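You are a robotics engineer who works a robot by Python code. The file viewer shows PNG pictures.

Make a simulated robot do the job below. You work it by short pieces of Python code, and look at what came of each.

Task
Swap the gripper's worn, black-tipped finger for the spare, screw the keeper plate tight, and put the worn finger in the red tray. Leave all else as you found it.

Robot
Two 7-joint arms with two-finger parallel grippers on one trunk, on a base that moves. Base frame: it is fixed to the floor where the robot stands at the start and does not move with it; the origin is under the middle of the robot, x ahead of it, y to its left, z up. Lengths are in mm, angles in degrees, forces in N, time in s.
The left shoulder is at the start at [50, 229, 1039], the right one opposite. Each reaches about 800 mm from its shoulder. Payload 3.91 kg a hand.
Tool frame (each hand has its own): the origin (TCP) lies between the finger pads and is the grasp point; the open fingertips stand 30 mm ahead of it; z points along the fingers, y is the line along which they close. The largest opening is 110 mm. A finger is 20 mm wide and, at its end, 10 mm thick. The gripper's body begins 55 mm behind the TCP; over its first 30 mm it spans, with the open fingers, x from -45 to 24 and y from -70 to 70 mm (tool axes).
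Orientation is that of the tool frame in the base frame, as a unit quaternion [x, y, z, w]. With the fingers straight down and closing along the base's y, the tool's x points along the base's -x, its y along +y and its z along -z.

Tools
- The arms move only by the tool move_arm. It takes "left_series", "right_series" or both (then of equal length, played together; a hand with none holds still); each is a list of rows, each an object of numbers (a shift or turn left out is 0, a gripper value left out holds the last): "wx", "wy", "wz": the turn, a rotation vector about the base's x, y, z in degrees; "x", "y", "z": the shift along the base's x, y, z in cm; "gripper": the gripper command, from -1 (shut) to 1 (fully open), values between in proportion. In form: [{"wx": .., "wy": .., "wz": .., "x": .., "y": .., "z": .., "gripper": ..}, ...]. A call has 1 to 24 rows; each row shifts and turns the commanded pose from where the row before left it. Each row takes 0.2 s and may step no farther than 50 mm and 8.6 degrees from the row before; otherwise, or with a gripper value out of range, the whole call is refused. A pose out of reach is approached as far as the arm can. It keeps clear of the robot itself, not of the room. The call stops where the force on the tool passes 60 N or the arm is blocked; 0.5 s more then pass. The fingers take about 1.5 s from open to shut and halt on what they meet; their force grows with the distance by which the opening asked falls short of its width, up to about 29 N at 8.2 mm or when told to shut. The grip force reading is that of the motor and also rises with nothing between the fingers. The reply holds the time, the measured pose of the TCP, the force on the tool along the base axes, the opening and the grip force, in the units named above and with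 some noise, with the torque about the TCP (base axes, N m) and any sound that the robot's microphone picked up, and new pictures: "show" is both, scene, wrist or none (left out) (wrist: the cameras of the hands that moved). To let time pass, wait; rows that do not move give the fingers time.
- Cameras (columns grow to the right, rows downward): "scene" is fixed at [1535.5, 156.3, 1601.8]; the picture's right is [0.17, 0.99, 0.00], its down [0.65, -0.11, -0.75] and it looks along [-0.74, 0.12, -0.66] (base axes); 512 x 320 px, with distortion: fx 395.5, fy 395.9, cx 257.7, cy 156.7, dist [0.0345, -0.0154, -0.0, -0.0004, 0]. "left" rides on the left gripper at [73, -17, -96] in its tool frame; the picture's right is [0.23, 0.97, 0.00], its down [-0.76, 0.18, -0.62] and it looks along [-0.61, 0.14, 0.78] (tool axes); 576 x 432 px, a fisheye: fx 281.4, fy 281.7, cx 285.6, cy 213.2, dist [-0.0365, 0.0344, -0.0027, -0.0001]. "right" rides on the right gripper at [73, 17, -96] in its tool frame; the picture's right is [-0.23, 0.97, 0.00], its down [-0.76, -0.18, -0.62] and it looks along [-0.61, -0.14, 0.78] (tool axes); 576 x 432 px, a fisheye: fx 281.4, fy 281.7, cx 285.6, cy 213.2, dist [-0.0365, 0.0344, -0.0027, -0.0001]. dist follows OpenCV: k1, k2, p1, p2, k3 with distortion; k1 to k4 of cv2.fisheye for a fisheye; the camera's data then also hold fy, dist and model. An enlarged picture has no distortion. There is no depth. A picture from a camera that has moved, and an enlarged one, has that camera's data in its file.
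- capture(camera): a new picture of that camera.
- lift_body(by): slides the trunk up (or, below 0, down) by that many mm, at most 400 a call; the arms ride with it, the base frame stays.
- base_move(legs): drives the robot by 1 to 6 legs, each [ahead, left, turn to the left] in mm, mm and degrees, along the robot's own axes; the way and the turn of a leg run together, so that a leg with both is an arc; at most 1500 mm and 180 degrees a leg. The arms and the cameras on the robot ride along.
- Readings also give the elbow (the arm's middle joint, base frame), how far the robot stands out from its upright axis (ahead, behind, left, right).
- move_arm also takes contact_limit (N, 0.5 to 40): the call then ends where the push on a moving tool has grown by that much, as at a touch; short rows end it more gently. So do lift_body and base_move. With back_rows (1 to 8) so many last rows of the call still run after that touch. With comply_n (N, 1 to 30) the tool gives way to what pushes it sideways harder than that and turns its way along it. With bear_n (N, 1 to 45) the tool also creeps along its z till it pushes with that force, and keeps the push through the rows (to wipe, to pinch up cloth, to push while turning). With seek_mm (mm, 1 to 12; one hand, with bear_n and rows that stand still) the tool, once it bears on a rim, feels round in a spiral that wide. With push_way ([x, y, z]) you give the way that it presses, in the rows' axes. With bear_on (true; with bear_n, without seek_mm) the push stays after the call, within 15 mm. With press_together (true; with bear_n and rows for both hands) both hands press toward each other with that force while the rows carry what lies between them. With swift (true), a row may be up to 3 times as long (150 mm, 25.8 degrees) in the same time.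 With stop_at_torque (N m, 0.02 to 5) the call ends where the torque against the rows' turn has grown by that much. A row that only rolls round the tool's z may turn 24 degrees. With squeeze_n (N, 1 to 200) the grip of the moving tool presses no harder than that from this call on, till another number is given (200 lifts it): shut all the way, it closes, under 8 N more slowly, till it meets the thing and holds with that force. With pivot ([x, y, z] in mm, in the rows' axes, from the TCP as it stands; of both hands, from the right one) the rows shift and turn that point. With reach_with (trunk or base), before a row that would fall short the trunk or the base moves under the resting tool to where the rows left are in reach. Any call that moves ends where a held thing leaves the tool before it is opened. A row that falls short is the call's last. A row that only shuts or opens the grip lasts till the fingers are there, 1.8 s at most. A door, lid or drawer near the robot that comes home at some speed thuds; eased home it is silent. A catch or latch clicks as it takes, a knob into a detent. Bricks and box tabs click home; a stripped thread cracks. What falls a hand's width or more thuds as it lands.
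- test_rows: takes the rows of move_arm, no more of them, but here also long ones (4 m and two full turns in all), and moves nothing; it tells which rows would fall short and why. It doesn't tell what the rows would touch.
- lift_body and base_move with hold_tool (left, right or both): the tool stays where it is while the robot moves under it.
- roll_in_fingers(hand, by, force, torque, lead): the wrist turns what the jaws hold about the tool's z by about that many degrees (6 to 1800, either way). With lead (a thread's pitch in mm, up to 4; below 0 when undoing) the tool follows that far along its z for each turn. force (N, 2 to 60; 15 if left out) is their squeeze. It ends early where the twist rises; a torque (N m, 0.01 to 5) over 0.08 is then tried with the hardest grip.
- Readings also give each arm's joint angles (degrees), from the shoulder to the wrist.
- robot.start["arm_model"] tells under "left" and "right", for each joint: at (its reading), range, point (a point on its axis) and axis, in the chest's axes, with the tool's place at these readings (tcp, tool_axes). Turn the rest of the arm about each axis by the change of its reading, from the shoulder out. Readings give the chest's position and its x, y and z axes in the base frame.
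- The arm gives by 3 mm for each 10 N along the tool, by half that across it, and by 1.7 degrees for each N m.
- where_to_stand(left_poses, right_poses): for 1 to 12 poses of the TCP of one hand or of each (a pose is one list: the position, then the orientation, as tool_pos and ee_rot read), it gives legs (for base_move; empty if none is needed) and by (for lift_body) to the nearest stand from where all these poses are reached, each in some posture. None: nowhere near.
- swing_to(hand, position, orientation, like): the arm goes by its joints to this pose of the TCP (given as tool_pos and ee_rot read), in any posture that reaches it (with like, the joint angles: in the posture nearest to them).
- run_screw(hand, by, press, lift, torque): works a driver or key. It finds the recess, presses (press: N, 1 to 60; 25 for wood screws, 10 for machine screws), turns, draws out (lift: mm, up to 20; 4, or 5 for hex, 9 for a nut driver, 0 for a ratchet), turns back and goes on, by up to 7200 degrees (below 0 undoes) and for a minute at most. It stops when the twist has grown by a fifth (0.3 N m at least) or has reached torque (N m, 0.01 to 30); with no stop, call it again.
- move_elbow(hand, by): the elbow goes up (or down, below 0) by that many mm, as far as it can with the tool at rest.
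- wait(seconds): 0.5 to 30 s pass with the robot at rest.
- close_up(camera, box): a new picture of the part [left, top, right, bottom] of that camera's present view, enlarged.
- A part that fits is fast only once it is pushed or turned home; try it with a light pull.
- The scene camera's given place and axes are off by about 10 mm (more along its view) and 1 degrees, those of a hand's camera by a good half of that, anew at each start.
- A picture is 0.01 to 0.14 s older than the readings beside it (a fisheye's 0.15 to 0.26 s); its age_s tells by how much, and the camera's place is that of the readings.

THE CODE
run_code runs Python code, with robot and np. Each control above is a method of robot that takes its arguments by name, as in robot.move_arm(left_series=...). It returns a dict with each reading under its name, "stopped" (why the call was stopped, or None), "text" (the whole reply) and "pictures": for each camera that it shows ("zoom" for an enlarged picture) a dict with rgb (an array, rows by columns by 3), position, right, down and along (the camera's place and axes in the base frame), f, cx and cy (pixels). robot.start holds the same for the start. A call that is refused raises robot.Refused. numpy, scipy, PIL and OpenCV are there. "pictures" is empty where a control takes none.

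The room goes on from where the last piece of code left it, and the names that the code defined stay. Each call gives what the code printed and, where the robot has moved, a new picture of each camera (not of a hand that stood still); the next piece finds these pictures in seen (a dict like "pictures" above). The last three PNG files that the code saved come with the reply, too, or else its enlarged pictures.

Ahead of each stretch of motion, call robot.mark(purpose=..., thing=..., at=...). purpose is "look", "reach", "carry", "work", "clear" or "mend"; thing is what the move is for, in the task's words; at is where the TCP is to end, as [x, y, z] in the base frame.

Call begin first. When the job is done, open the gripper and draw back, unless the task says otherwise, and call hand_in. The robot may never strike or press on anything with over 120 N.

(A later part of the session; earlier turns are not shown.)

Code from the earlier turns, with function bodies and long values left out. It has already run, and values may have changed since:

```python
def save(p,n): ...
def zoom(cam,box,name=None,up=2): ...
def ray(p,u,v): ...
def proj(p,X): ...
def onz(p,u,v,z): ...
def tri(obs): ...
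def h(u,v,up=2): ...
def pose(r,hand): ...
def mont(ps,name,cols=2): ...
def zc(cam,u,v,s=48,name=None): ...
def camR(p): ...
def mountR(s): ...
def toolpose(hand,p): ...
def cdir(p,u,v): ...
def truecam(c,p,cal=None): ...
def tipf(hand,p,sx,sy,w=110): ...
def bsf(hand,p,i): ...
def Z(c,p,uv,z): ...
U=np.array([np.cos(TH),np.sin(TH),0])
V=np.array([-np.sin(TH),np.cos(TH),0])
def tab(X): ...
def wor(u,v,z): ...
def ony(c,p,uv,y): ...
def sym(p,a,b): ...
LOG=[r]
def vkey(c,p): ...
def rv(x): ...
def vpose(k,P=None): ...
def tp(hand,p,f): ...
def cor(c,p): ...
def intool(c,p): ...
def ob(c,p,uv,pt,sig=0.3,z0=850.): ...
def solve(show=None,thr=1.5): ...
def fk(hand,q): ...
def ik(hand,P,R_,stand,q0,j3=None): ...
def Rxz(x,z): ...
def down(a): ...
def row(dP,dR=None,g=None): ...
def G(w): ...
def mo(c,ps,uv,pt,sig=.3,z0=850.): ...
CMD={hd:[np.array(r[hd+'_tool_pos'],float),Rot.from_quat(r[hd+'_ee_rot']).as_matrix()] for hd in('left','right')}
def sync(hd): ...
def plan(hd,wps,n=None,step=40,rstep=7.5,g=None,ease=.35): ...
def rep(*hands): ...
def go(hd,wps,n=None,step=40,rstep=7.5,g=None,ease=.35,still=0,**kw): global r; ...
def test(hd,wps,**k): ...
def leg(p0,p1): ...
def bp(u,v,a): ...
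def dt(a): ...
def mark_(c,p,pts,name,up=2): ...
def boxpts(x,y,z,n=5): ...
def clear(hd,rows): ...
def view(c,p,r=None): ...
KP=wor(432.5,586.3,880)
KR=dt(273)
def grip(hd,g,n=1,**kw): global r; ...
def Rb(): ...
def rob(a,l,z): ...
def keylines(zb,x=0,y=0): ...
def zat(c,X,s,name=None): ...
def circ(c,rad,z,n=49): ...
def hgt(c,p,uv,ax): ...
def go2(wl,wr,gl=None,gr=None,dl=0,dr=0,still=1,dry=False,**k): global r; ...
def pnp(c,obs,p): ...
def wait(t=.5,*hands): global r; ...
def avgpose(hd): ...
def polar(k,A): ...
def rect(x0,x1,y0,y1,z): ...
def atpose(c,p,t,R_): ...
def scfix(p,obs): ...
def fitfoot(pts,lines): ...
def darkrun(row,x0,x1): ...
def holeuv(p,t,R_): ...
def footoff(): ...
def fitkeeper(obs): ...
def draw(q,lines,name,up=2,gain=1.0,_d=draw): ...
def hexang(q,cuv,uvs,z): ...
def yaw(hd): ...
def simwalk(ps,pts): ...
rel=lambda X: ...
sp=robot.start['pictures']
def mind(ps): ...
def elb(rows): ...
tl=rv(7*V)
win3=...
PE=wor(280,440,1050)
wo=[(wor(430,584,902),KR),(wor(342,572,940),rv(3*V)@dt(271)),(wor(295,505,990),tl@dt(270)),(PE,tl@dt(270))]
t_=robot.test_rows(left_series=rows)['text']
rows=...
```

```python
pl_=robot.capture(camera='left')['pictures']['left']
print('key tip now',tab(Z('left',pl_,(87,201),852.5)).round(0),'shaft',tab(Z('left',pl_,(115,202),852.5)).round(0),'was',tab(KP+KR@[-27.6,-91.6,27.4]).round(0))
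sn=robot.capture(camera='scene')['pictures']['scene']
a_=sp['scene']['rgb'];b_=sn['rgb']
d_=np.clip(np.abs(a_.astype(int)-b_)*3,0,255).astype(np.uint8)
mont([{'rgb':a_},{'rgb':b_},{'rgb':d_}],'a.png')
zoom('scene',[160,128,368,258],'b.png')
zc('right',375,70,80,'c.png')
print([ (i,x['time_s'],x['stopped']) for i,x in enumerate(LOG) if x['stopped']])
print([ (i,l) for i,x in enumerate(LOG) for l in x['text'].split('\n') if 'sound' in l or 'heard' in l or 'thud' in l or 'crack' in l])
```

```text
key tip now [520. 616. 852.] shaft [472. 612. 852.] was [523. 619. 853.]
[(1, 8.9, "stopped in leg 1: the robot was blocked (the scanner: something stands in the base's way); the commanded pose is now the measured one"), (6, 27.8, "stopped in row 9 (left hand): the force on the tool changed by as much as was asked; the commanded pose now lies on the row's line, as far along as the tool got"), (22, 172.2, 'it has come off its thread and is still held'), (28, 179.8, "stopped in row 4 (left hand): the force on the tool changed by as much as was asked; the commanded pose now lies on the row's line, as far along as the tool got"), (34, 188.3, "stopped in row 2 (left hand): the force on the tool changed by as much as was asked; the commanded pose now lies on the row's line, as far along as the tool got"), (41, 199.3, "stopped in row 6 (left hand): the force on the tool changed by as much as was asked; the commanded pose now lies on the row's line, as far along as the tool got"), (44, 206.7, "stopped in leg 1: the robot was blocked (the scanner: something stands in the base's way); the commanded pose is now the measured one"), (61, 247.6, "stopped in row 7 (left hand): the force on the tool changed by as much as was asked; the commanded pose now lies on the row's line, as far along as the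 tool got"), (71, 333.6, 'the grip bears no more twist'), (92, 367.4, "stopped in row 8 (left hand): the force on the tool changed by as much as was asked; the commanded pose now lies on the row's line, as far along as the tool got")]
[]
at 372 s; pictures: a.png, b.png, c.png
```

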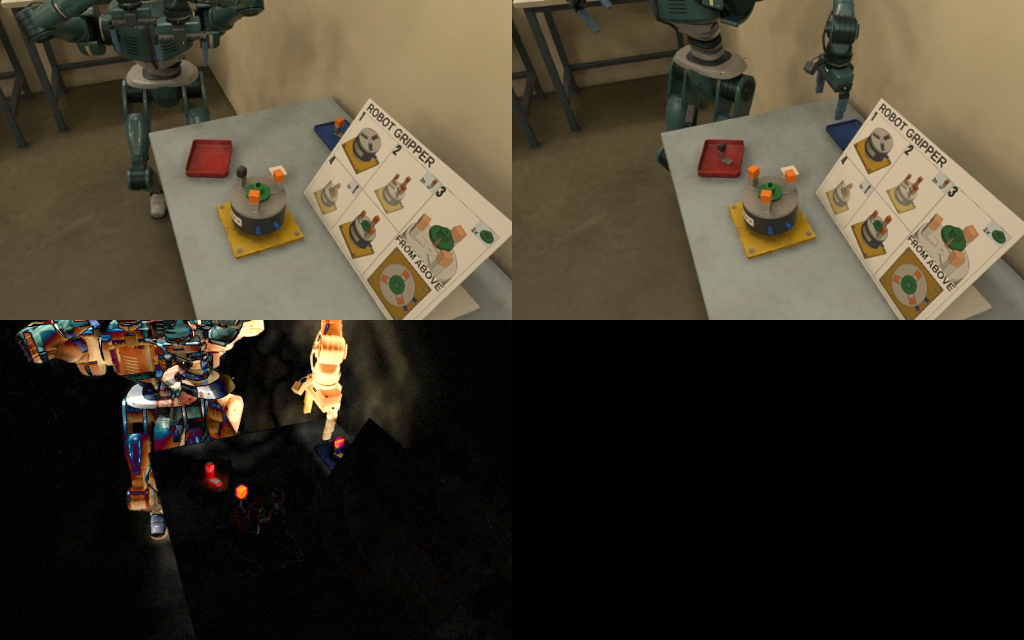

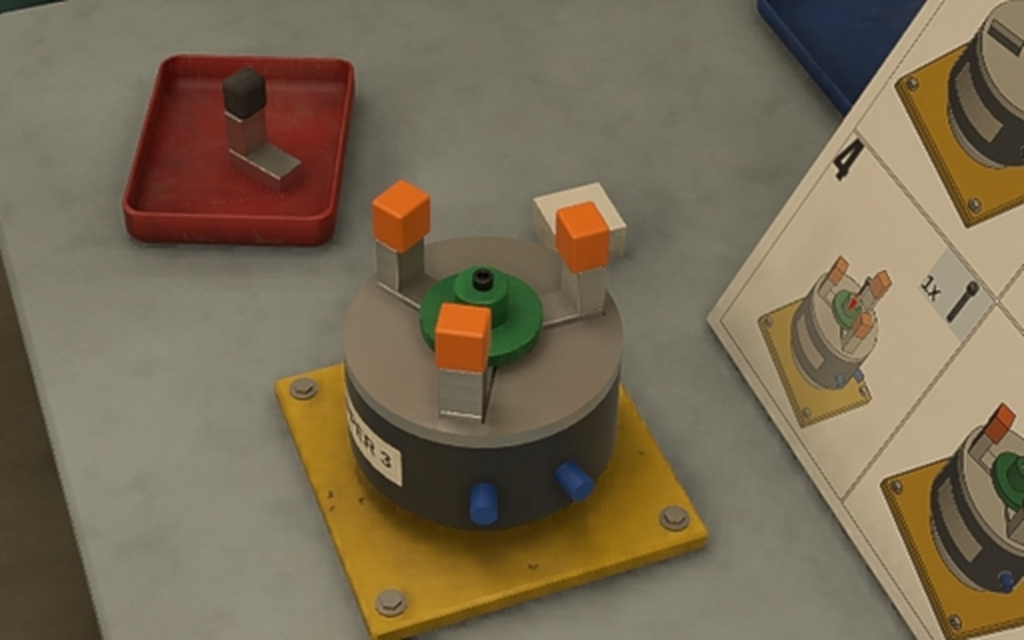

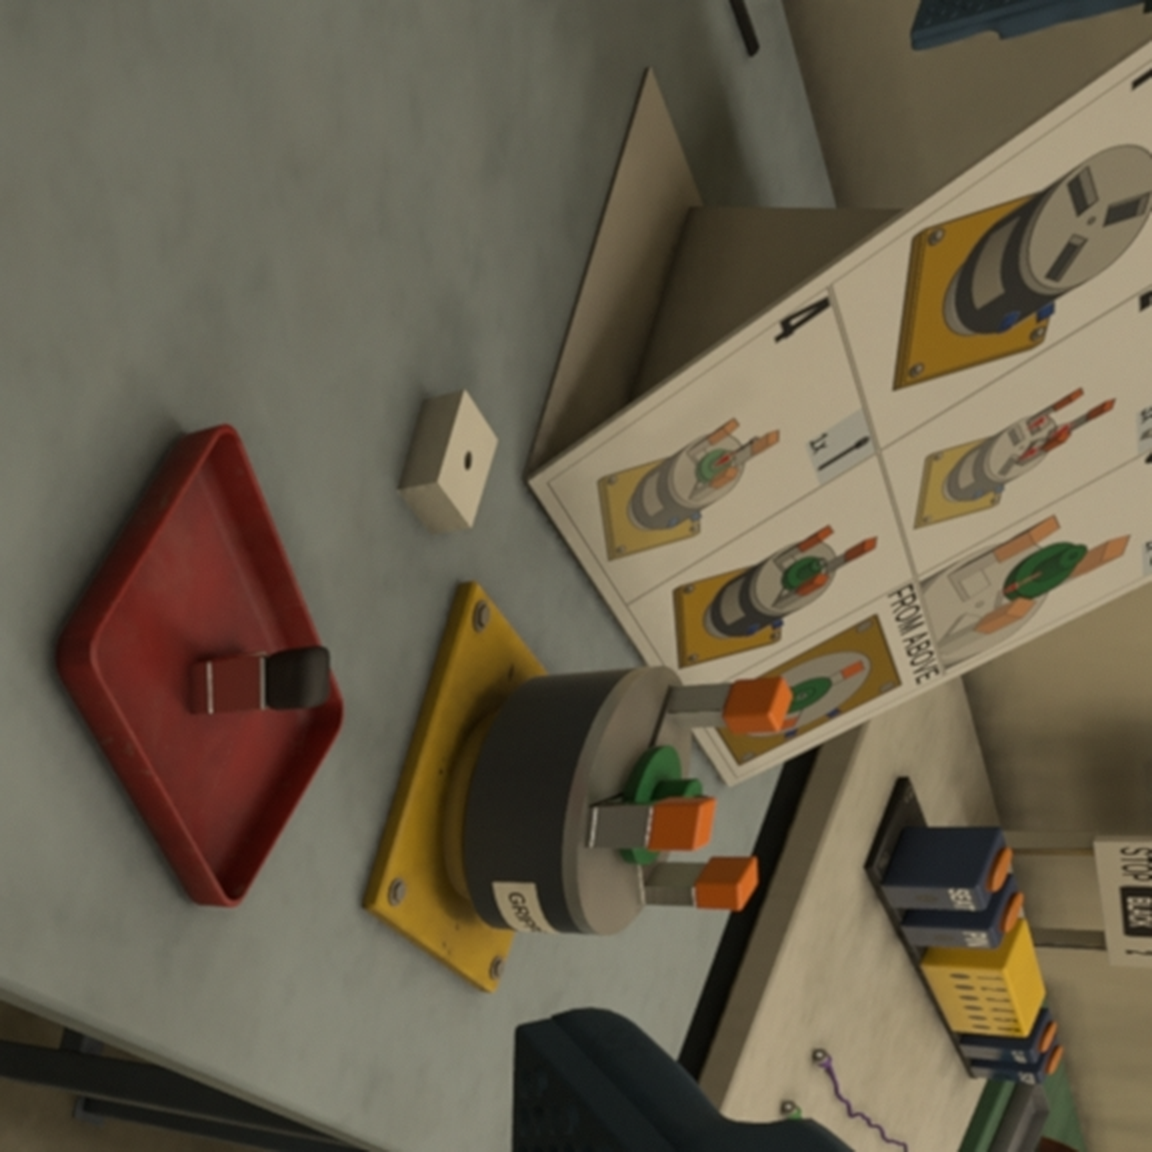

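Request:
hand_in()

```text
Handed in.
```

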